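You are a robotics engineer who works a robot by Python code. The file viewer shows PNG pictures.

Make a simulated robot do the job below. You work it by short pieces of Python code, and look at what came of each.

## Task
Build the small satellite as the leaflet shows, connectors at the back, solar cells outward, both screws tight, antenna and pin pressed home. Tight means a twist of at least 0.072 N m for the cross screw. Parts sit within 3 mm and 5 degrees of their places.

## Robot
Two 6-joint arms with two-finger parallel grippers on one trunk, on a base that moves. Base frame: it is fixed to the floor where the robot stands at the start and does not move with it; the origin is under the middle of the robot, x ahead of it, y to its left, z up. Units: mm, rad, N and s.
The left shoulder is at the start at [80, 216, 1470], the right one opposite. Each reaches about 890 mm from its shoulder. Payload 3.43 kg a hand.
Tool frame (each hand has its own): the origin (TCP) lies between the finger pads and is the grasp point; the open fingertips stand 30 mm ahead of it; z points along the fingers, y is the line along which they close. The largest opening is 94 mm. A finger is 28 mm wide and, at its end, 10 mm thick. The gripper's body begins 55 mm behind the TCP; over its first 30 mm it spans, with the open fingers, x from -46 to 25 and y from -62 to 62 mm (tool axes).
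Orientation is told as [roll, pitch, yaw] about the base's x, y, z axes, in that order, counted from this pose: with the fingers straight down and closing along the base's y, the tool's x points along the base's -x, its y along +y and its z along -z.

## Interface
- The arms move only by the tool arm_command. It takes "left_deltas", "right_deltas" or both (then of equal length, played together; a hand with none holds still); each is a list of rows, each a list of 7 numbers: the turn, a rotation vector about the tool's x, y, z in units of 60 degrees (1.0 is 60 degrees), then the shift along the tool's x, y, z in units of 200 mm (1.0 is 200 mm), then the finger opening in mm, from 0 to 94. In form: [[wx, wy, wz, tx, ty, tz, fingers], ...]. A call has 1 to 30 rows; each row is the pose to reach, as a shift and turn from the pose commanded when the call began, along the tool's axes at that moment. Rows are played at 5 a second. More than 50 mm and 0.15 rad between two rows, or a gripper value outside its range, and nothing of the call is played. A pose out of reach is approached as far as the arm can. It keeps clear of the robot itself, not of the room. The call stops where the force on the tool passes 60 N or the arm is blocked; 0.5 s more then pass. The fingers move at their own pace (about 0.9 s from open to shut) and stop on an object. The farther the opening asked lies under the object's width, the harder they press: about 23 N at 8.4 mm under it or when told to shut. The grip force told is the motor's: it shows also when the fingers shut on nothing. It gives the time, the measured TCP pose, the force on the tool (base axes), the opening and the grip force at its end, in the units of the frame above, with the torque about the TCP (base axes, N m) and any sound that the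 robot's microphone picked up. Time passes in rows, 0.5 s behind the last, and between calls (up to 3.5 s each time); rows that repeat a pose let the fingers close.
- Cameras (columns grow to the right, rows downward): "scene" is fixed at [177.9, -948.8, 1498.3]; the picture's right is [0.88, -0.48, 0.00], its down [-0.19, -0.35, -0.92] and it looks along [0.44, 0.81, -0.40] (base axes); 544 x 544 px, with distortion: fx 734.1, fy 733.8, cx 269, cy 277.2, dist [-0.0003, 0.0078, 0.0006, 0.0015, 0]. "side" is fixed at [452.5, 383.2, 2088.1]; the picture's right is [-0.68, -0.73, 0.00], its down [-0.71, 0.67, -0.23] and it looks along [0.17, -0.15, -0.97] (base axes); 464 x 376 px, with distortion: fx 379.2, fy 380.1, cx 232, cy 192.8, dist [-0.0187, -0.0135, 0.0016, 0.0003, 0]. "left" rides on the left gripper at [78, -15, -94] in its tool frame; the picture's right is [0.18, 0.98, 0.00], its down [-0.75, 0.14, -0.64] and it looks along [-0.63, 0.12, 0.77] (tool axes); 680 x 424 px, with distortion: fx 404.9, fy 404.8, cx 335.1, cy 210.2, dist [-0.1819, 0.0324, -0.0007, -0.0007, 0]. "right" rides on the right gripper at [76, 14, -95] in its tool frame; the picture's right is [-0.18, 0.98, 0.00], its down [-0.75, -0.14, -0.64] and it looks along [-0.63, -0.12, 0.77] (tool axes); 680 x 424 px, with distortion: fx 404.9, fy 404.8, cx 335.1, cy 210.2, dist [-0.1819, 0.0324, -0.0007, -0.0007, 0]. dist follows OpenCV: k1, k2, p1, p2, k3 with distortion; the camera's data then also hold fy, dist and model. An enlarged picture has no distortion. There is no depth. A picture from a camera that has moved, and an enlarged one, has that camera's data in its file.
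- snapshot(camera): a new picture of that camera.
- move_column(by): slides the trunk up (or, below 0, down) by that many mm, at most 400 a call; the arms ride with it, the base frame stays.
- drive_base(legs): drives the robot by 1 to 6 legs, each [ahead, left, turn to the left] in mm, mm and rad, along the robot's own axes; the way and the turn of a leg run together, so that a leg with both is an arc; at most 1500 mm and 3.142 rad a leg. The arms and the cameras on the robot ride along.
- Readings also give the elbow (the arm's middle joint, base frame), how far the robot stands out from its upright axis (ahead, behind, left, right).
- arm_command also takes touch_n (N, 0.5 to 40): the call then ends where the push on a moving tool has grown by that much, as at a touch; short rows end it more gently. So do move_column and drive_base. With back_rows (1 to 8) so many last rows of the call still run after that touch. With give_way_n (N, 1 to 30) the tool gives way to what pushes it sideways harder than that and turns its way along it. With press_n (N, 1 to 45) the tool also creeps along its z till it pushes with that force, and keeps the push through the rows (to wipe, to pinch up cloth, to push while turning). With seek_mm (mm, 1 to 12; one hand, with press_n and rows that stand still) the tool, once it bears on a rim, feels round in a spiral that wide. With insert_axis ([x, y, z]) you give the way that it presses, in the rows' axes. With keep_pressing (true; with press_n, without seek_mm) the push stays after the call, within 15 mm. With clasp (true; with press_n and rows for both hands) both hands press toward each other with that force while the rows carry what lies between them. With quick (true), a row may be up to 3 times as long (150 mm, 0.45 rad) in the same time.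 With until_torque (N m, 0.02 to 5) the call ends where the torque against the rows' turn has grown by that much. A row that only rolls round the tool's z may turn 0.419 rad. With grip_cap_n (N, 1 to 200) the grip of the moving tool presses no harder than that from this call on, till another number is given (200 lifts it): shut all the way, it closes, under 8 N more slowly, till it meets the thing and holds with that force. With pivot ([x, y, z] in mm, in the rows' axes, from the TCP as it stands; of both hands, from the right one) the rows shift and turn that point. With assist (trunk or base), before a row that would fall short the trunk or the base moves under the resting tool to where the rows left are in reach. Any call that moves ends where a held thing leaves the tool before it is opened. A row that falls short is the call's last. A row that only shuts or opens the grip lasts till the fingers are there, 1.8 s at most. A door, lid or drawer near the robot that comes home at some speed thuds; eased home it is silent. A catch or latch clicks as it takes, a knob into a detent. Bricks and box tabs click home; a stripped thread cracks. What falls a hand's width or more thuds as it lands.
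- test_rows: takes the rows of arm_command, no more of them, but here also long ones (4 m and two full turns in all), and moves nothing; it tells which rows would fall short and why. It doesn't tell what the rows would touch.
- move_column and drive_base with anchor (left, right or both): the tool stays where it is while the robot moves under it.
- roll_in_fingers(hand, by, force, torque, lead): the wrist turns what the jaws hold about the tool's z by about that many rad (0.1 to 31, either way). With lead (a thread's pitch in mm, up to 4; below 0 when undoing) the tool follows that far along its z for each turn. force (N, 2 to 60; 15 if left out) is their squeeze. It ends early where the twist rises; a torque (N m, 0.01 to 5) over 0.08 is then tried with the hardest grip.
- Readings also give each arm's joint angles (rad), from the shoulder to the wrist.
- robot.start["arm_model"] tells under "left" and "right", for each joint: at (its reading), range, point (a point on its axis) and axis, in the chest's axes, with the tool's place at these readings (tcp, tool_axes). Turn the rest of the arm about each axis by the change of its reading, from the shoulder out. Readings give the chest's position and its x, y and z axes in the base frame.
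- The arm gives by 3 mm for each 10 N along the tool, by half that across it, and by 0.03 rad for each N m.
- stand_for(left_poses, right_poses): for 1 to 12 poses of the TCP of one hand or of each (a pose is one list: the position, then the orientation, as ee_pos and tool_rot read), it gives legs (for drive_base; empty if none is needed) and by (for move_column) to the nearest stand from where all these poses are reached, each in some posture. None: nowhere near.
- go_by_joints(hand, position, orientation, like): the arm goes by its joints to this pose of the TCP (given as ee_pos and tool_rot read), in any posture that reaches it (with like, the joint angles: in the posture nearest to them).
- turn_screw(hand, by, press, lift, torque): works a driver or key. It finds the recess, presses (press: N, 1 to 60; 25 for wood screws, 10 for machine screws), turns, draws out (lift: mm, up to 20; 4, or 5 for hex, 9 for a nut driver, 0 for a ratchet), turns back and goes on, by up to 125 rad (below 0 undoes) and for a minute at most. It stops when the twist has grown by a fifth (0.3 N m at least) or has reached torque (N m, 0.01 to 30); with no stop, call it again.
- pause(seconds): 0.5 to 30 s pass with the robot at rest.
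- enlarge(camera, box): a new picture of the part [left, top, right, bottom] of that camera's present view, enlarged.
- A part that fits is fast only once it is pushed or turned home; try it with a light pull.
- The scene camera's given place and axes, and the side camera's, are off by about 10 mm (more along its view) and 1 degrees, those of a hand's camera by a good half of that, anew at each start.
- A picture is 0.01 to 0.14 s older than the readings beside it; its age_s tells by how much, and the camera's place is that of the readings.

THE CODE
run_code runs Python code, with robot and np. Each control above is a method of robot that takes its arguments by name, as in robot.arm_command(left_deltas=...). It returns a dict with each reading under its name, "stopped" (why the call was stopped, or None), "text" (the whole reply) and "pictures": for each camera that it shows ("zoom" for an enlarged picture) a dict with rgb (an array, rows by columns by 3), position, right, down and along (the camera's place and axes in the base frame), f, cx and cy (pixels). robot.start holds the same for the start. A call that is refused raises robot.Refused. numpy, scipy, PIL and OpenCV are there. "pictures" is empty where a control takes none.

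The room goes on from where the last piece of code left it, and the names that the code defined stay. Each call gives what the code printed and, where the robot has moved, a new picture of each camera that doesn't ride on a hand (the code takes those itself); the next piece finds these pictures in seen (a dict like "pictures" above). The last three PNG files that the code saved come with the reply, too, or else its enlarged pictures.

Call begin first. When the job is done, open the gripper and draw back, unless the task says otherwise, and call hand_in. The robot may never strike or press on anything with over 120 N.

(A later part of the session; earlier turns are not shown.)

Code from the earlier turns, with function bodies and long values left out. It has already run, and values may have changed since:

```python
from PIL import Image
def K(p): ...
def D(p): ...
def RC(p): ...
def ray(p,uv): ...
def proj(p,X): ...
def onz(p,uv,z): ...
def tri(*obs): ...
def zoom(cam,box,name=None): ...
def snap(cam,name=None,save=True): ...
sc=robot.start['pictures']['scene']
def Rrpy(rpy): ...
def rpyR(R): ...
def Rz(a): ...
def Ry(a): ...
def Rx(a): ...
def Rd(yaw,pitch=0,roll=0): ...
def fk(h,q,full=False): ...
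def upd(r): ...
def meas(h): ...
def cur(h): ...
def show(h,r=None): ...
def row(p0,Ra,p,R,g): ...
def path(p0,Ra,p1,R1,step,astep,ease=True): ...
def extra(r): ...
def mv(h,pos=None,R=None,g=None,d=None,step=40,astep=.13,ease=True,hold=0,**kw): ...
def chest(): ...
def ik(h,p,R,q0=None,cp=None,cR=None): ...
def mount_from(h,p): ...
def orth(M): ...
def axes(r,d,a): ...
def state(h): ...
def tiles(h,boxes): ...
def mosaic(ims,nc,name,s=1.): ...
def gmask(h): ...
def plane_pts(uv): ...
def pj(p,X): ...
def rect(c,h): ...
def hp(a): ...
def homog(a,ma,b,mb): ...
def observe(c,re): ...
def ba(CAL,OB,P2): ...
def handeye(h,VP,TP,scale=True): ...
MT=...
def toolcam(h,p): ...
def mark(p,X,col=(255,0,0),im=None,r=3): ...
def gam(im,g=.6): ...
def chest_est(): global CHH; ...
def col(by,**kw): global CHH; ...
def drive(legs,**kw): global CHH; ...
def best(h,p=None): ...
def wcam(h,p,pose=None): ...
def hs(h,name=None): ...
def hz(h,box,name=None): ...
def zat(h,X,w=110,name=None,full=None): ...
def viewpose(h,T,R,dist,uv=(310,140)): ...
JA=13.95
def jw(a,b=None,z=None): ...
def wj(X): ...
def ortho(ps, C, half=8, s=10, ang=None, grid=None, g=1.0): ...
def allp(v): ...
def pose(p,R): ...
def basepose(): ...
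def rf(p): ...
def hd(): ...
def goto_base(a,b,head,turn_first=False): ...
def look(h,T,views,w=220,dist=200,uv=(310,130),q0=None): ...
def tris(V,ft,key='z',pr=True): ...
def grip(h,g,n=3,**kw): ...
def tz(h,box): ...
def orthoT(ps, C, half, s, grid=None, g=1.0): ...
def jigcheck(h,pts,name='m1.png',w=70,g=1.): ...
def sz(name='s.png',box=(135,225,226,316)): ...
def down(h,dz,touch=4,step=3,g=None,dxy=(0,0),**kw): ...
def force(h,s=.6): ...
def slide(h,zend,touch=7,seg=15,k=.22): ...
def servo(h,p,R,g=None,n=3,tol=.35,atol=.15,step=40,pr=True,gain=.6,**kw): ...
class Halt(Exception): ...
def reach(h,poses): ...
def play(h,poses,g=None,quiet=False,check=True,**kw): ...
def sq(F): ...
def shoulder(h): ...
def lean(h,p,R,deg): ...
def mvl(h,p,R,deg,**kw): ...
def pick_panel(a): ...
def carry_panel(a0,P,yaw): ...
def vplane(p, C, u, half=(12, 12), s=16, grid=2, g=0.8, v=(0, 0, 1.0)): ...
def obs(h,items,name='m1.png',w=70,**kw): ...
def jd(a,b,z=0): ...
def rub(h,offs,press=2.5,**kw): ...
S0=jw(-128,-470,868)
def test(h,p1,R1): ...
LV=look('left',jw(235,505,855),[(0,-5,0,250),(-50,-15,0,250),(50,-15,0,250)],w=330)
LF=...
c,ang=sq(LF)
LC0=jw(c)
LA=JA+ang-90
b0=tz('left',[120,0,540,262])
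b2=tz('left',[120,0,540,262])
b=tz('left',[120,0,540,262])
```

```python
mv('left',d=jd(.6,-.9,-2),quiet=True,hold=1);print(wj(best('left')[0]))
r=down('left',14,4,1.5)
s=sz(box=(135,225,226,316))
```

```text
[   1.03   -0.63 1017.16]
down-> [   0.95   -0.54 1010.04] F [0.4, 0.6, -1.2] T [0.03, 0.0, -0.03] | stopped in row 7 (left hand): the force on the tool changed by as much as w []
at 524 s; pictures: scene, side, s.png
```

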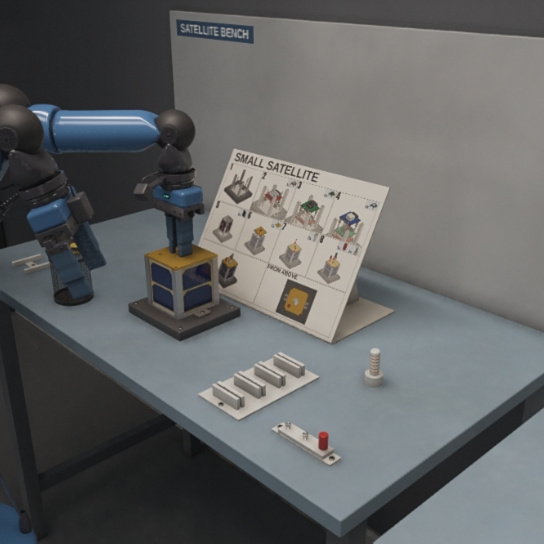

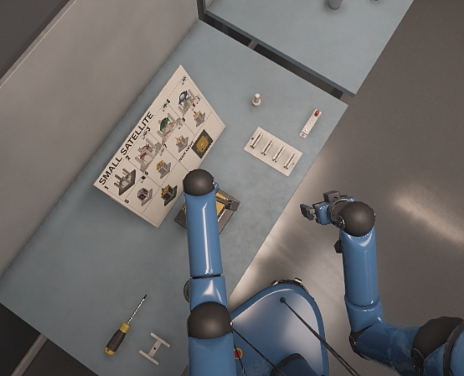

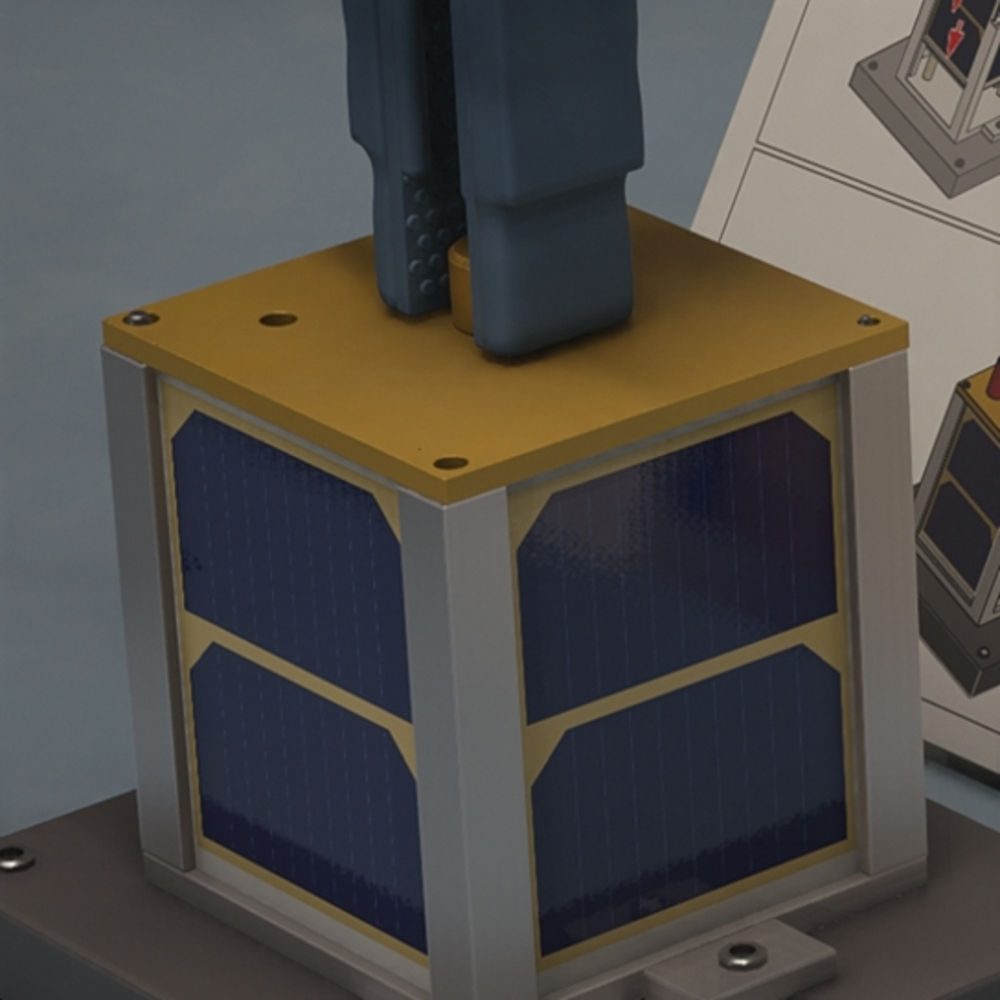

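```python
r=down('left',3,6,1)
grip('left',40,n=3)
mv('left',d=(0,0,45),step=20,quiet=True)
grip('left',94,n=3)
V=look('left',jw(0,0,977),[(0,0,0,230),(-90,0,8,230)],w=330)
mosaic([ortho(v['z'],jw(0,0,977.3),56,6,grid=5,g=.8) for v in V],2,'m1.png')
mv('left',jw(0,200,1060),Rd(JA-45,-15),quiet=True)
DV=look('left',jw(15,440,862),[(-45,-15,0,290),(0,-15,0,290),(35,-15,0,290)],w=520,uv=(310,100))
mosaic([v['z']['rgb'] for v in DV]+[DV[0]['full']['rgb']],2,'m2.png')
```

```text
down-> [   1.22   -0.9  1010.4 ] F [-0.2, 0.7, 2.4] T [0.04, -0.01, -0.01] |  []
grip 40.4 0.1 F [-0.5, -0.4, -0.2] T [-0.01, -0.01, -0.02] None []
grip 93.4 0.0 F [0.0, 0.1, 0.2] T [-0.01, 0.01, 0.01] None []
at 545 s; pictures: scene, side, m1.png, m2.png
```

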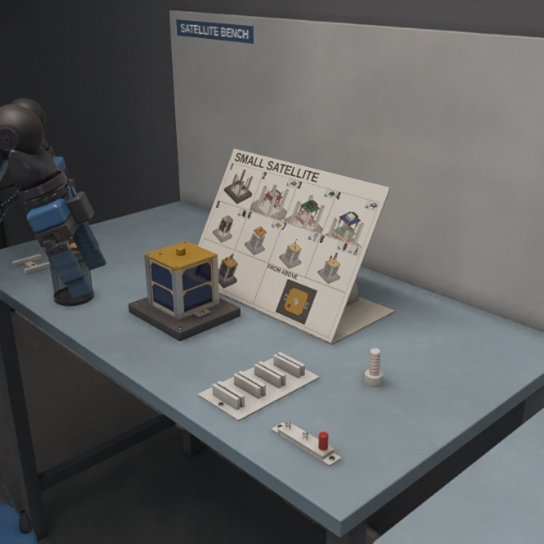

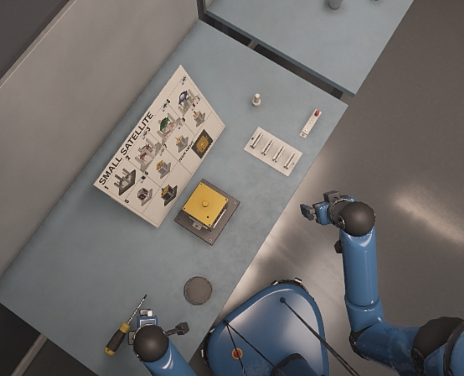

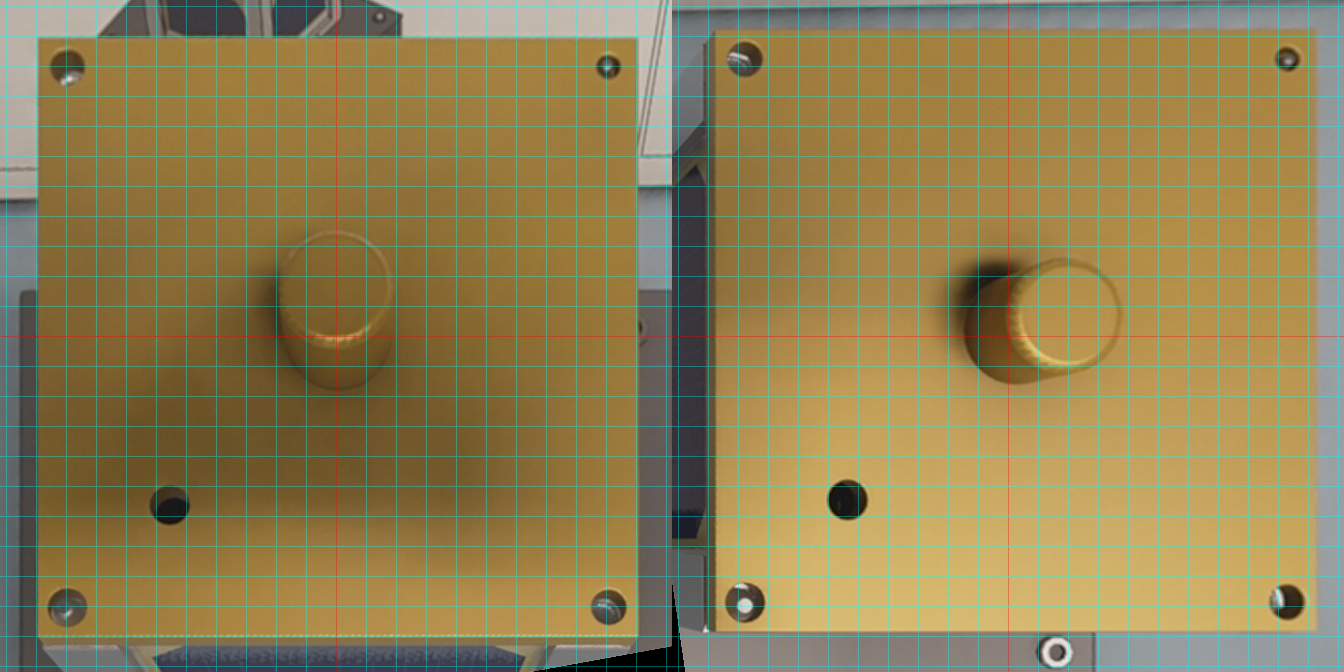

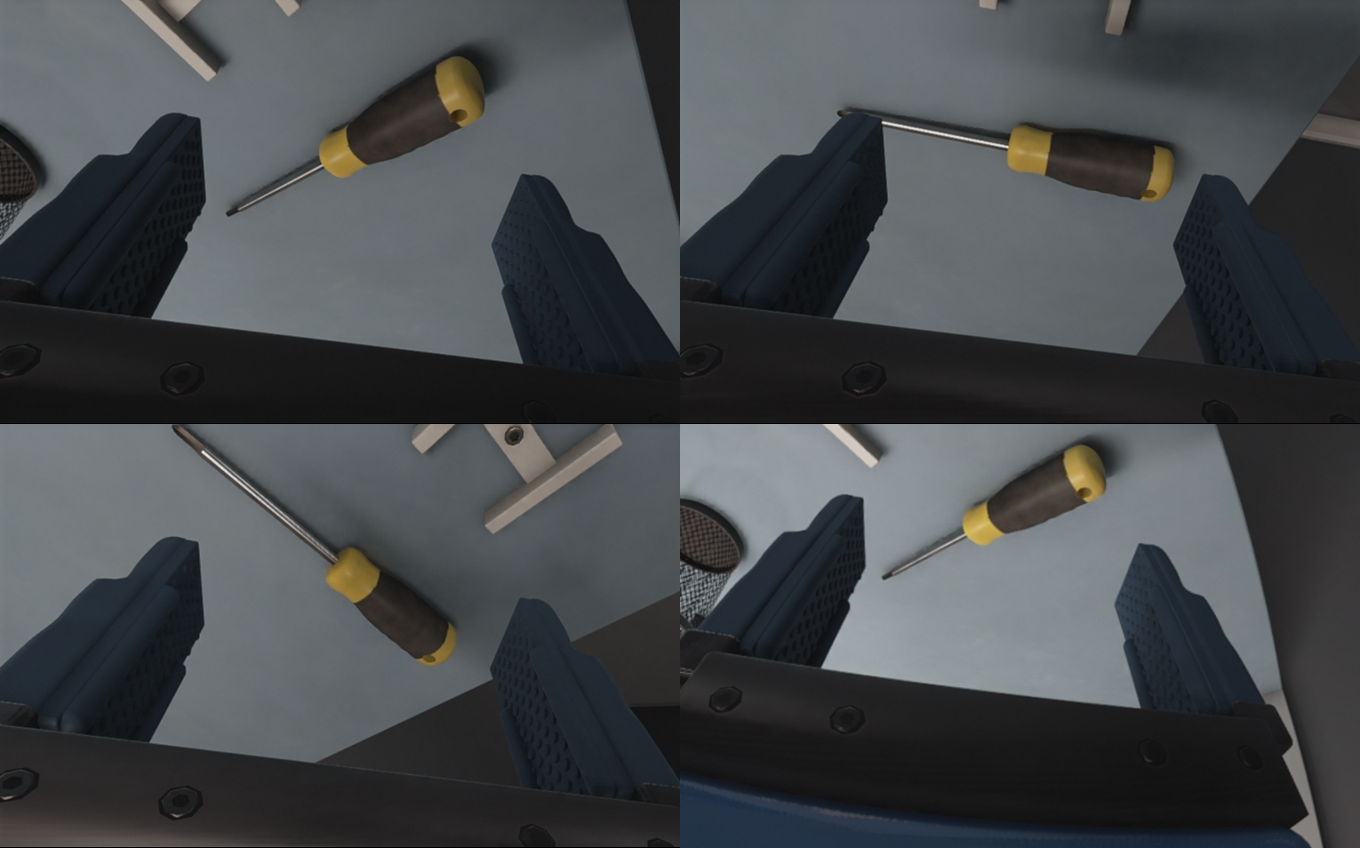

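```python
DF=tris(DV,{'tip':{0:(226,214),1:(157,113),2:(173,3)},'joint':{0:(321,163),1:(328,147),2:(335,136)},'hole':{0:(459,116),1:(470,194),2:(430,235)}})
mosaic([ortho(v['z'],jw(10,435,863),(115,25),5,grid=10,g=.7) for v in DV],1,'m1.png')
mv('left',rf((380,300,-400)),Rd(hd()+15,-20),quiet=True)
goto_base(-580,0,0)
print(wj(best('left')[0]),wj(best('right')[0]),wj(shoulder('left')),wj(shoulder('right')))
```

```text
tip [ 13.27 324.42 855.99] [0.77, 0.54, 0.31]
joint [  8.43 424.36 865.9 ] [1.05, 2.01, 1.29]
hole [ 12.93 514.2  881.55] [0.26, 0.52, 0.44]
base [104.3, 130.4, 0.237] chest [103.6, 130.5, 1489.4] None []
base in jig [-580.81   -5.44] -0.30562570545112244
[-199.1   292.06 1090.27] [-203.71 -336.4  1091.37] [-499.66  210.13 1489.54] [-501.96 -221.87 1489.24]
at 551 s; pictures: scene, side, m1.png
```

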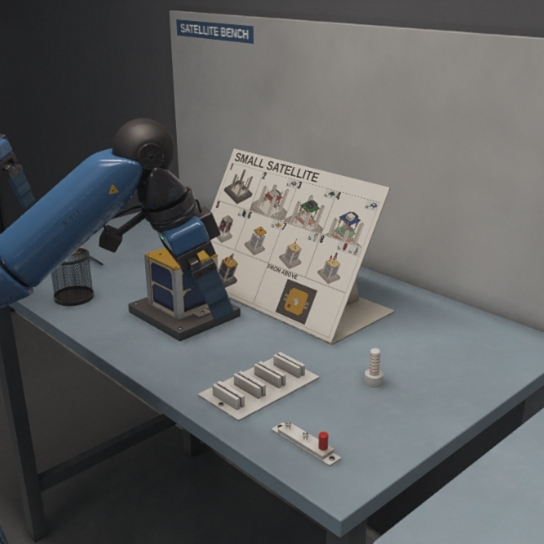

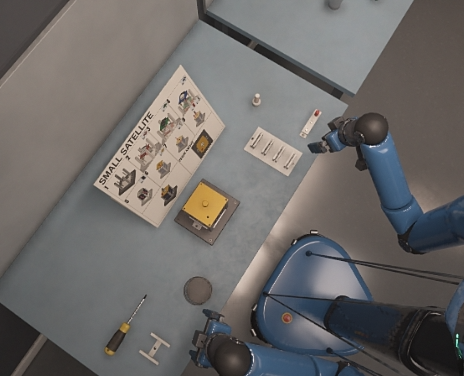

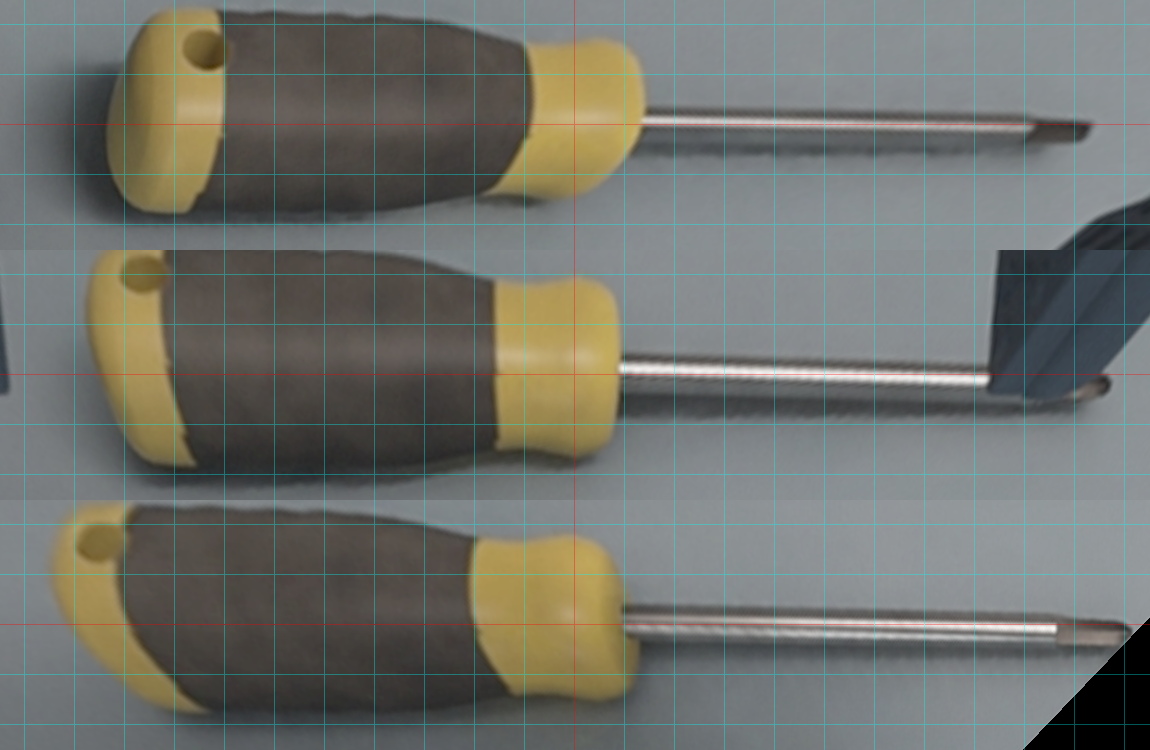

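```python
SV=look('right',S0,[(-10,-25,0,200),(-60,-5,0,200),(50,-5,0,200),(0,0,0,190)],w=330,uv=(350,150))
mosaic([v['z']['rgb'] for v in SV],2,'m1.png')
```

```text
at 563 s; pictures: scene, side, m1.png
```

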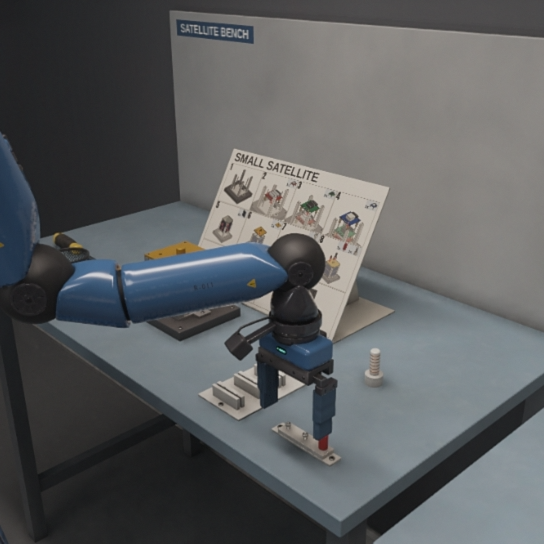

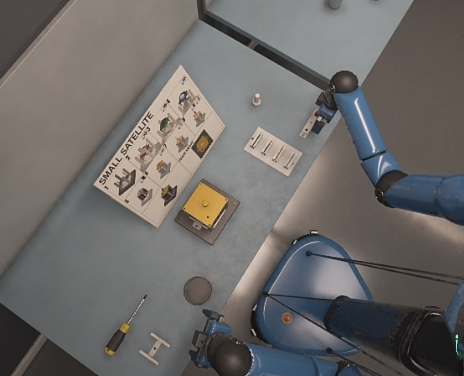

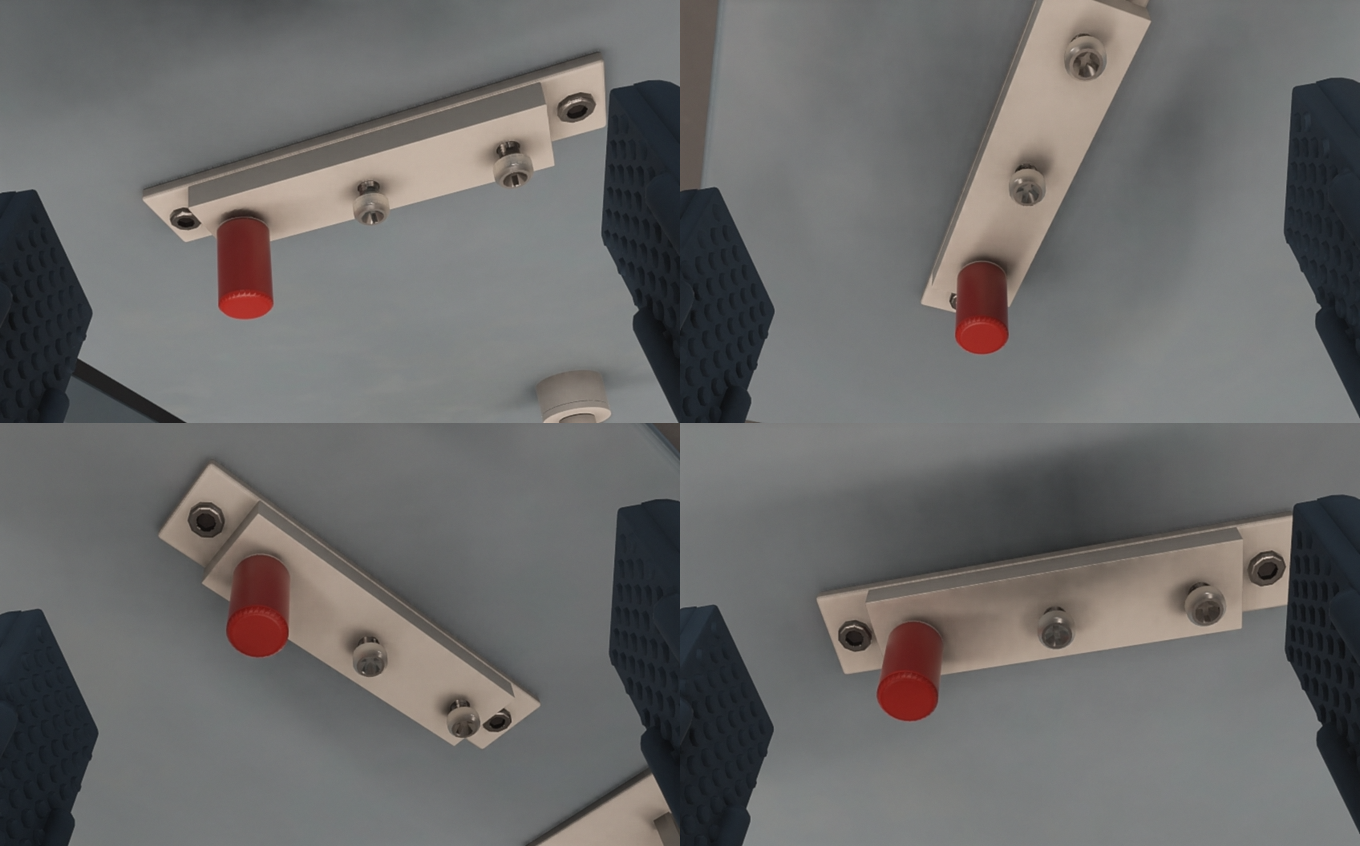

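```python
SF=tris(SV,{'s1':{0:(515,177),1:(406,65),2:(465,304),3:(527,188)},'s2':{0:(372,214),1:(347,193),2:(370,240),3:(376,211)},'pin':{0:(246,305),1:(302,335),2:(257,211),3:(228,274)},
'blkFL':{0:(546,107),3:(562,117)},'blkFR':{0:(189,207),2:(260,90),3:(187,179)},'blkBL':{0:(555,166),2:(455,321),3:(562,205)}})
f=hs('right');mosaic([zat('right',SF[k]-[0,0,3],60,full=f)['rgb'] for k in('s1','s2')],2,'m1.png')
mosaic([vplane(SV[0]['z'],wj(SF[k]),(0,-1,0),half=(12,15),s=14) for k in('s1','s2')]+[vplane(SV[0]['z'],wj(SF['pin'])-[0,0,14],(0,-1,0),half=(12,20),s=14)],3,'m2.png')
s=sz(box=(275,410,335,470))
```

```text
s1 [-129.44 -424.91  869.89] [0.07, 0.41, 0.23, 0.26]
s2 [-129.34 -460.01  869.43] [0.21, 0.31, 0.18, 0.31]
pin [-129.12 -494.75  886.13] [0.28, 0.21, 0.22, 0.47]
blkFL [-142.33 -415.5   862.87] [0.18, 0.18]
blkFR [-141.63 -504.3   861.26] [0.28, 0.23, 0.33]
blkBL [-118.29 -415.19  861.76] [0.42, 0.45, 0.15]
at 563 s; pictures: m1.png, m2.png, s.png
```

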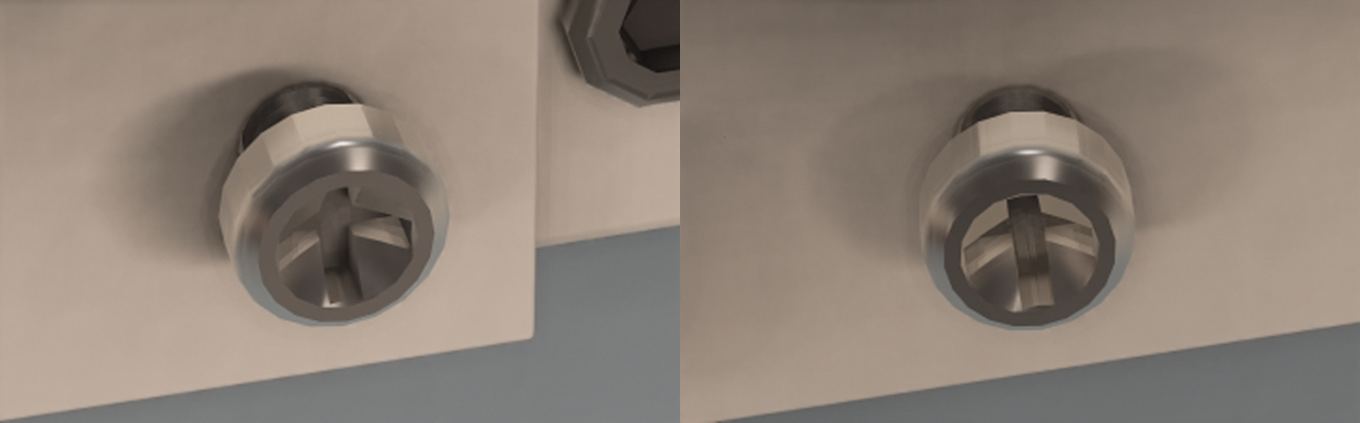

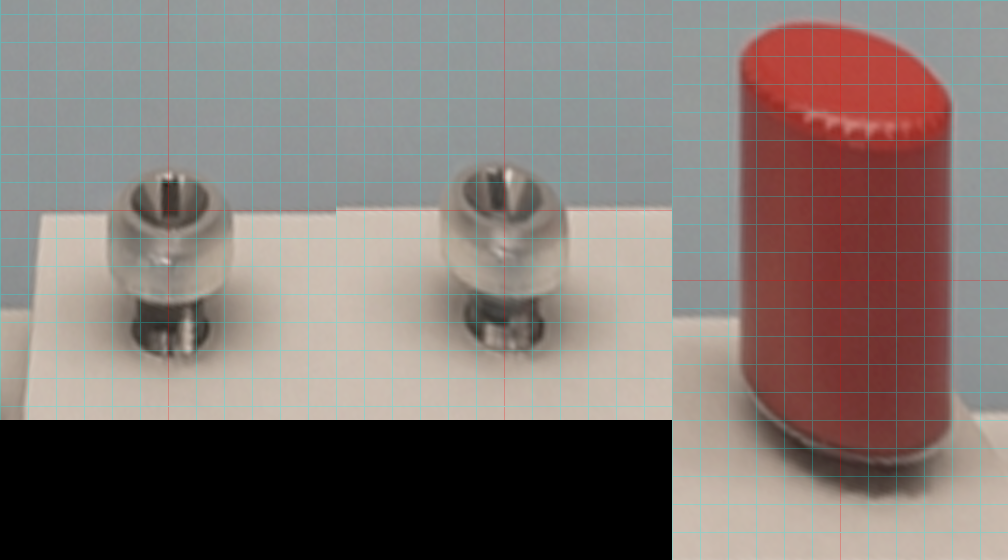

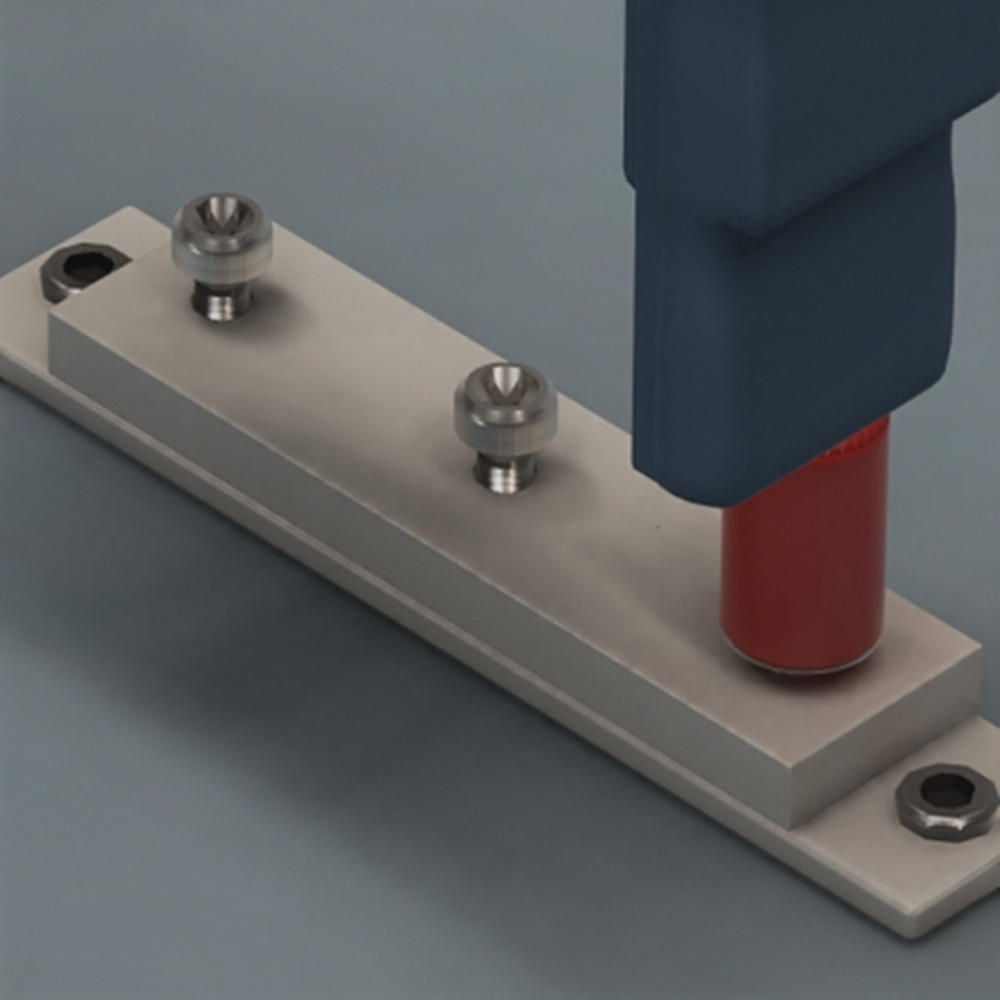

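```python
S1=jw(-129.4,-424.9,870);S2=jw(-129.3,-460,870)
RS=Rd(JA+90)
mv('right',S1+[0,0,75],Rd(JA+45),g=20,quiet=True)
mv('right',S1+[0,0,45],RS,quiet=True)
servo('right',S1+[0,0,23.6],RS,step=8,touch_n=4)
def tview(h,C=(0,0,26),w=70,name='m1.png',half=12,s=22):
    f=toolcam(h,snap(h,save=False));u=proj(f,C);hh=w*424/680
    b=tz(h,[u[0]-w/2,u[1]-hh/2,u[0]+w/2,u[1]+hh/2])
    mosaic([gam(b['rgb'],.7),orthoT(b,C,half,s,grid=2,g=.7)],2,name);return b
b0=tview('right',(0,0,23.6),w=110)
```

```text
servo 3 jig [-129.73 -425.95  892.9 ] err [0.33 1.05 0.7 ] rot err [-0.22  0.08  0.18] F [0.0, -1.0, -0.7]
at 571 s; pictures: scene, side, m1.png
```

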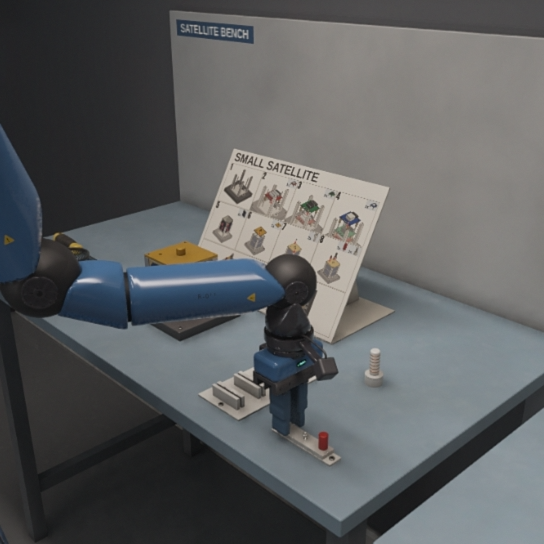

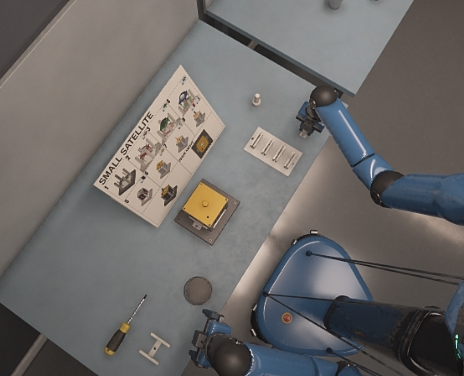

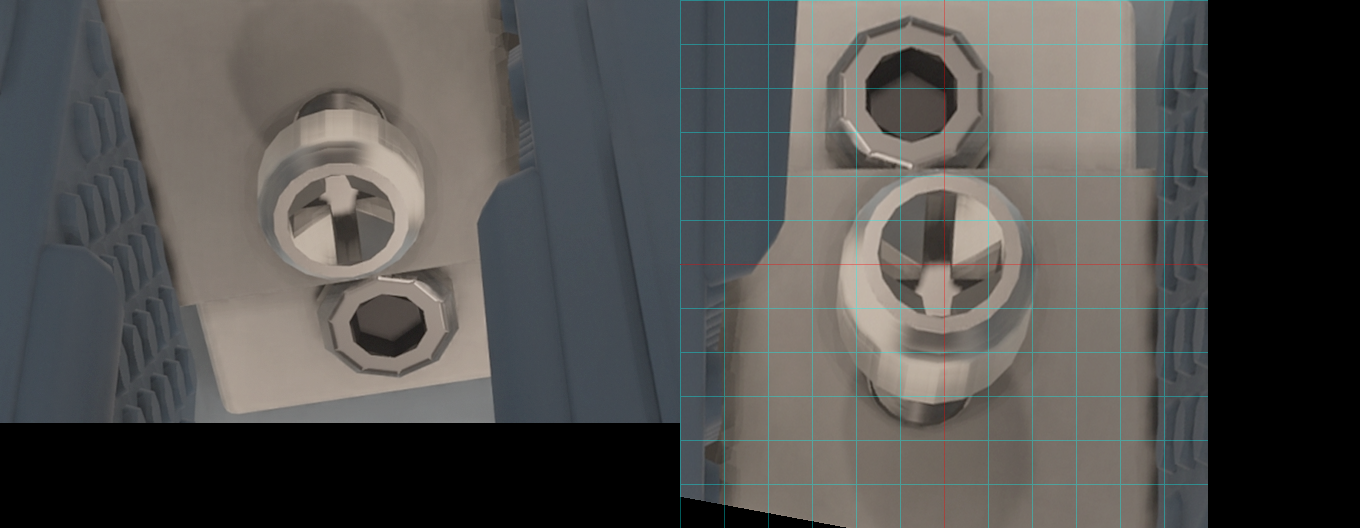

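```python
grip('right',0,n=4)
r=mv('right',d=(0,0,25),step=4,ease=False,hold=1,touch_n=8)
b1=tview('right',(0,0,23.6),w=110)
s=sz(box=(265,385,325,445))
```

```text
grip 8.3 23.5 F [0.1, 0.7, 0.3] T [0.01, -0.04, 0.01] None []
right pos [643.7, -167.1, 919.4] rpy° [ -0.06  -0.23 103.76] F [0.2, -1.1, 0.0] T [-0.02, 0.02, -0.04] w 8.3 g 23.0 q [0.496, 0.197, 0.0, 1.438, 0.005, -1.635, -2.07] | stop: None
["right joints allow a turn about the tool's z of: [5.061, -0.873]"]
at 574 s; pictures: scene, side, m1.png, s.png
```

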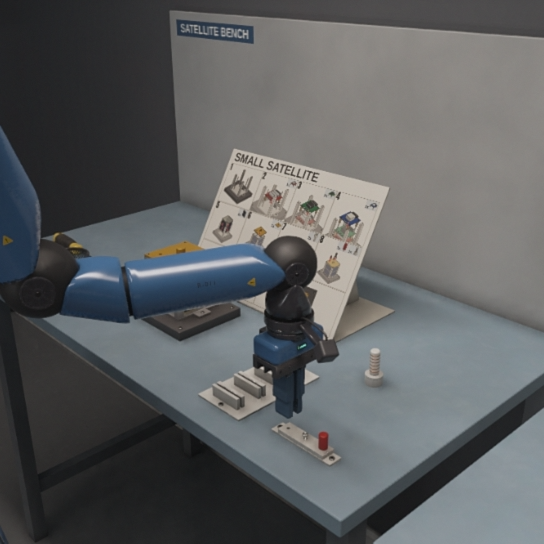

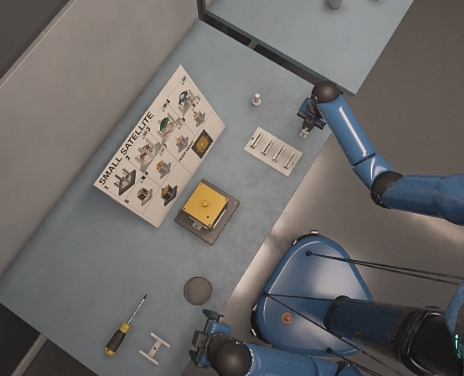

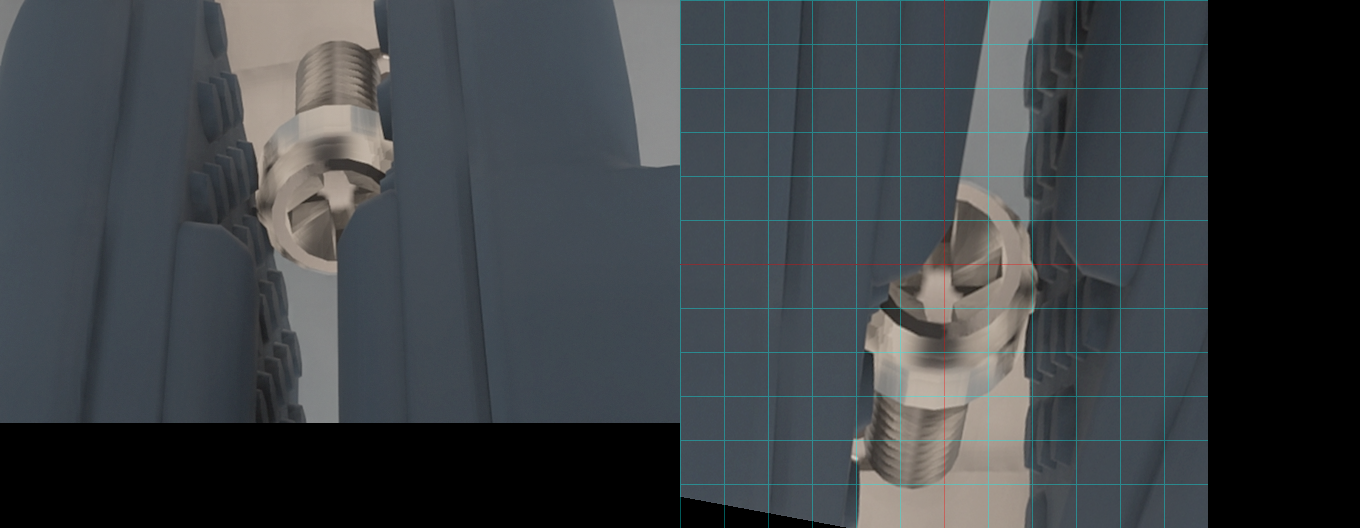

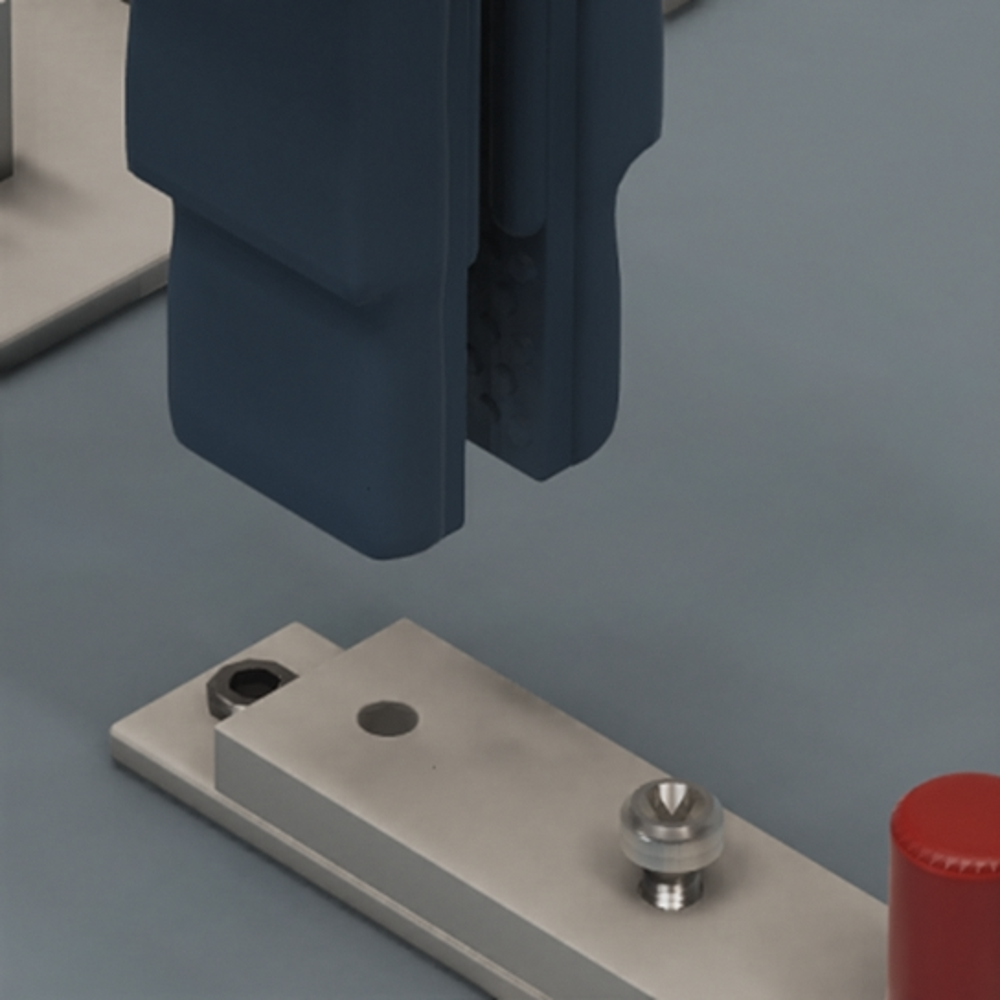

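```python
mvl('right',jw(-90,-330,1000),Rd(JA+60),5,quiet=True)
mvl('right',jw(-40,-150,1050),Rd(JA+30),8,quiet=True)
mv('right',jw(45,45,1045),Rd(JA+20),quiet=True)
T=jw(10,10,985)
R=Rd(JA-60,-50);p=viewpose('left',T,R,340,(310,120));print(wj(p),wj(p+R@MT['left'][0]),ik('left',p,R))
mv('left',p,R,quiet=True,hold=1)
servo('right',jw(45,45,1019),Rd(JA+20),step=10,touch_n=3)
b1=tview('right',(0,0,41.7),w=110,name='m2.png')
f=hs('left');z=zat('left',jw(45,45,983),70,full=f);Image.fromarray(gam(z['rgb'][::-1,::-1],.8)).save('z.png')
s=sz(box=(170,228,205,263))
```

```text
[ -98.22  194.27 1047.81] [-164.05  293.31 1056.03] (array([ 0.36, -0.02,  0.  ,  1.87,  0.86, -1.63, -1.24]), 0.0)
servo 3 jig [  46.22   45.3  1018.35] err [-1.22 -0.3   0.65] rot err [ 0.07 -0.27 -0.18] F [0.0, 0.6, 0.5]
at 587 s; pictures: scene, side, m2.png, z.png, s.png
```

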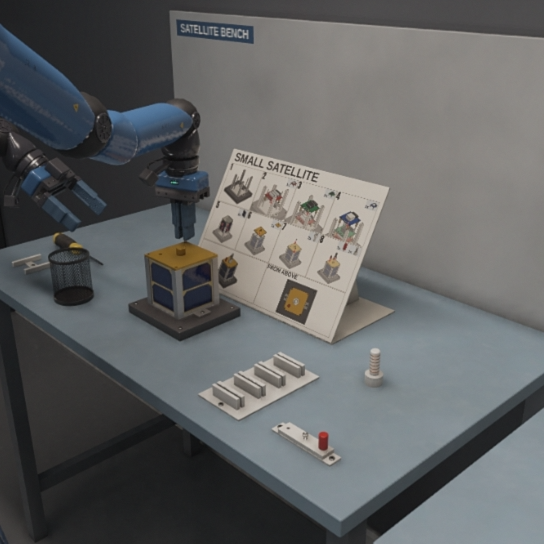

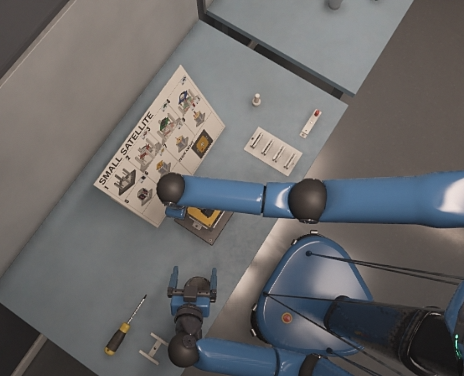

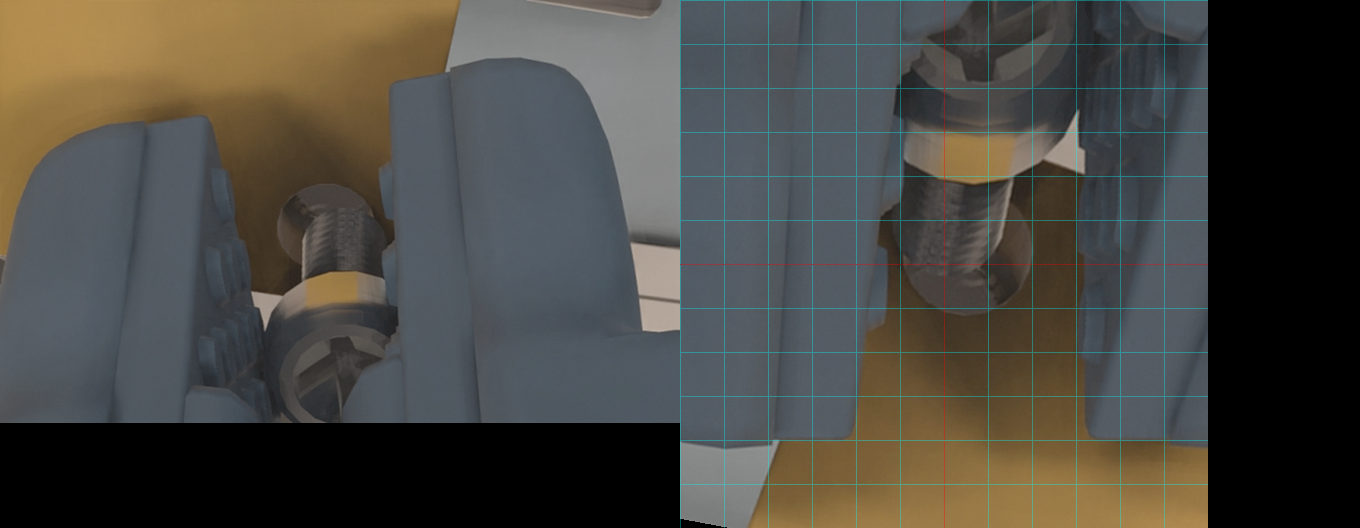

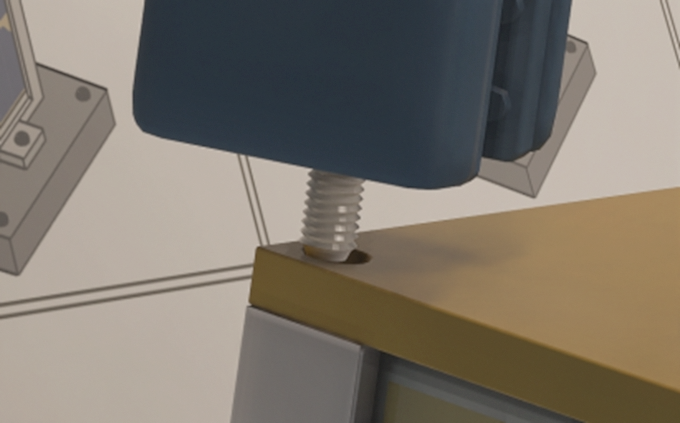

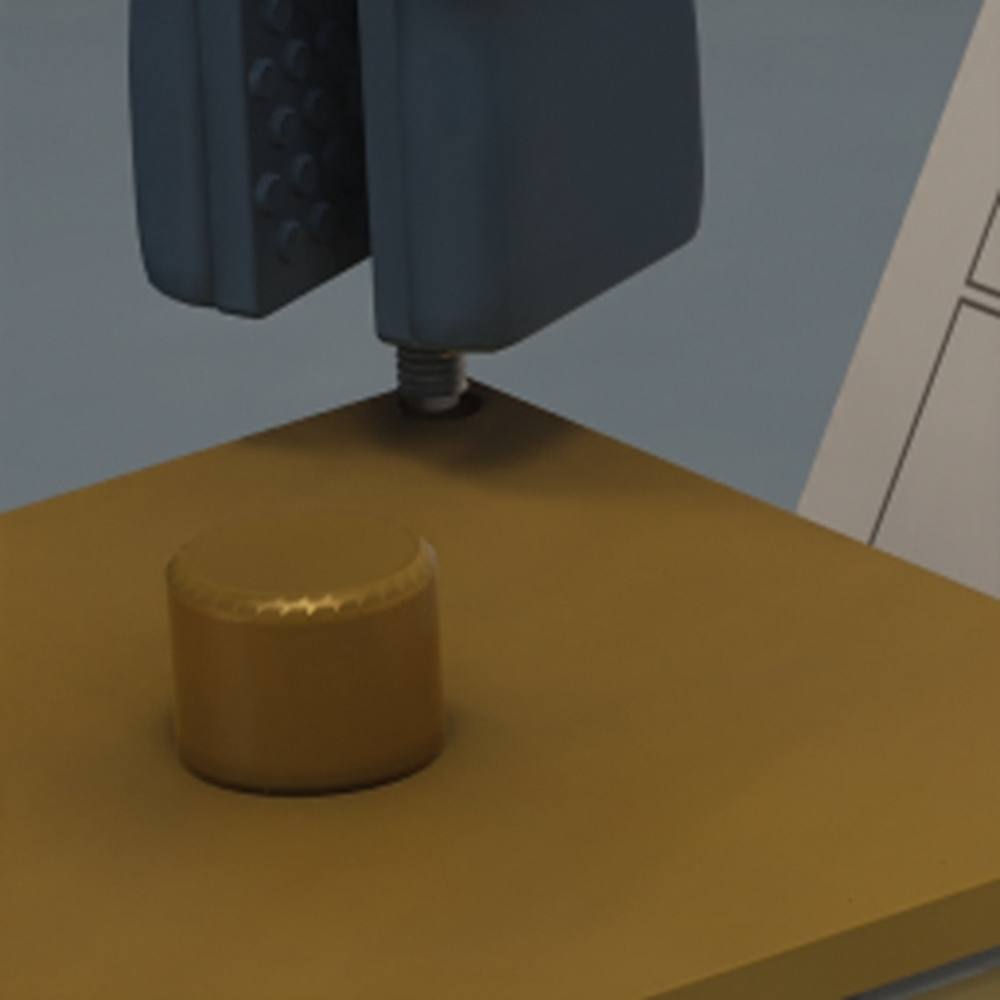

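```python
def two(P,name='m1.png',sbox=None,w=60):
    f=hs('left');z=zat('left',jw(P),w,full=f);u=proj(sc,jw(P)+SOFF);s=zoom('scene',[u[0]-15,u[1]-15,u[0]+15,u[1]+15])
    mosaic([gam(z['rgb'][::-1,::-1].copy(),.8),gam(s['rgb'],.6)],2,name)
SOFF=np.array([-1,14,3.])
mv('right',d=jd(0,-.9,.5),quiet=True,hold=1);print(wj(best('right')[0]))
two((45,45,981))
```

```text
[  44.51   45.18 1020.16]
at 588 s; pictures: scene, side, m1.png
```

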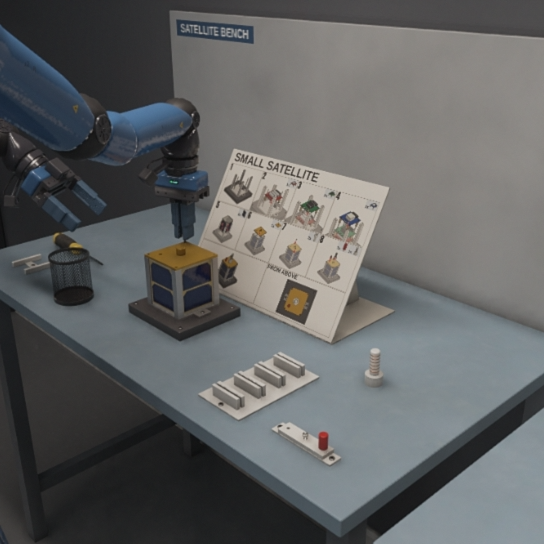

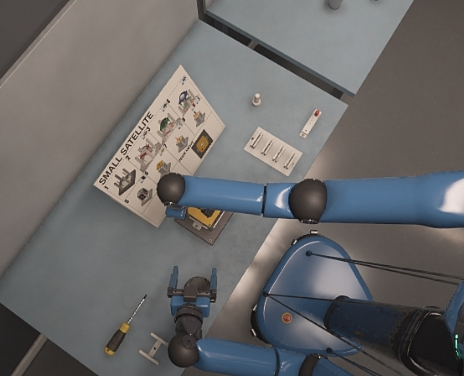

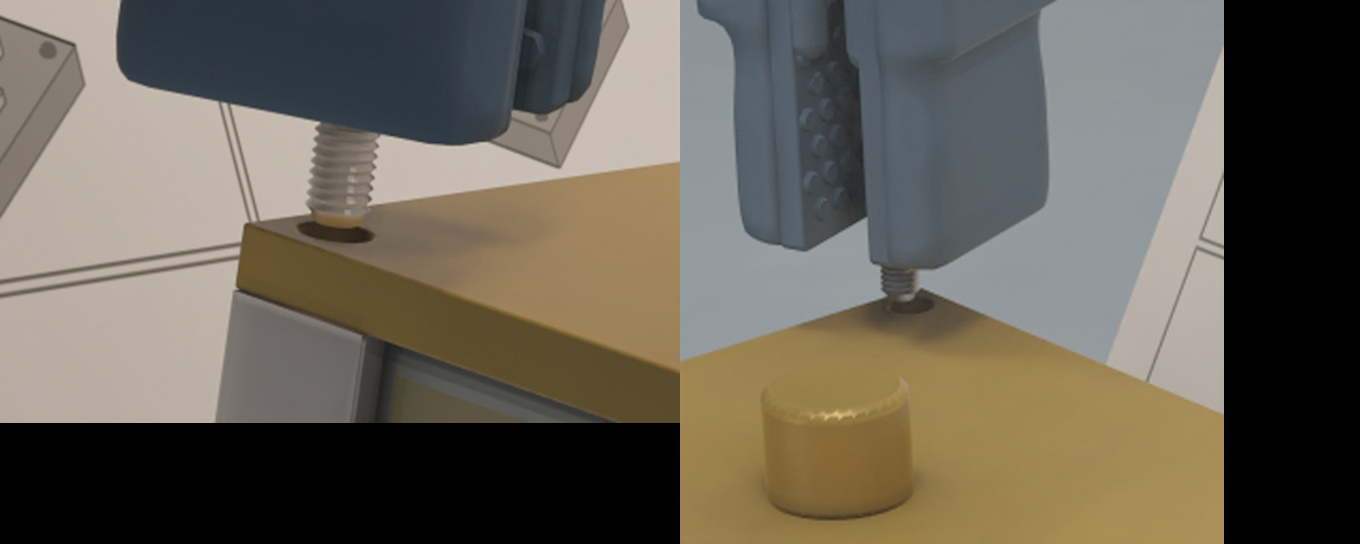

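```python
p0,R=cur('right')
ps=[(p0+jd(.5,-.6,-.6),R),(p0+jd(.5,-.6,-1.2),R)]+[(p0+jd(.5,-.6,-1.2-k),R) for k in range(1,9)]
r=play('right',ps,touch_n=3,quiet=True);print(wj(best('right')[0]),r['right_ft_force'],r['stopped'],extra(r))
two((45,45,981))
```

```text
[  44.81   44.27 1010.76] [-2.2, 1.9, -1.4] stopped in row 10 (right hand): the force on the tool changed by as much as was asked; the commanded pose now lies on the row's line, as far along as the tool got ["right joints allow a turn about the tool's z of: [2.793, -2.967]", "stopped in row 10 (right hand): the force on the tool changed by as much as was asked; the commanded pose now lies on the row's line, as far along as the tool got"]
at 591 s; pictures: scene, side, m1.png
```

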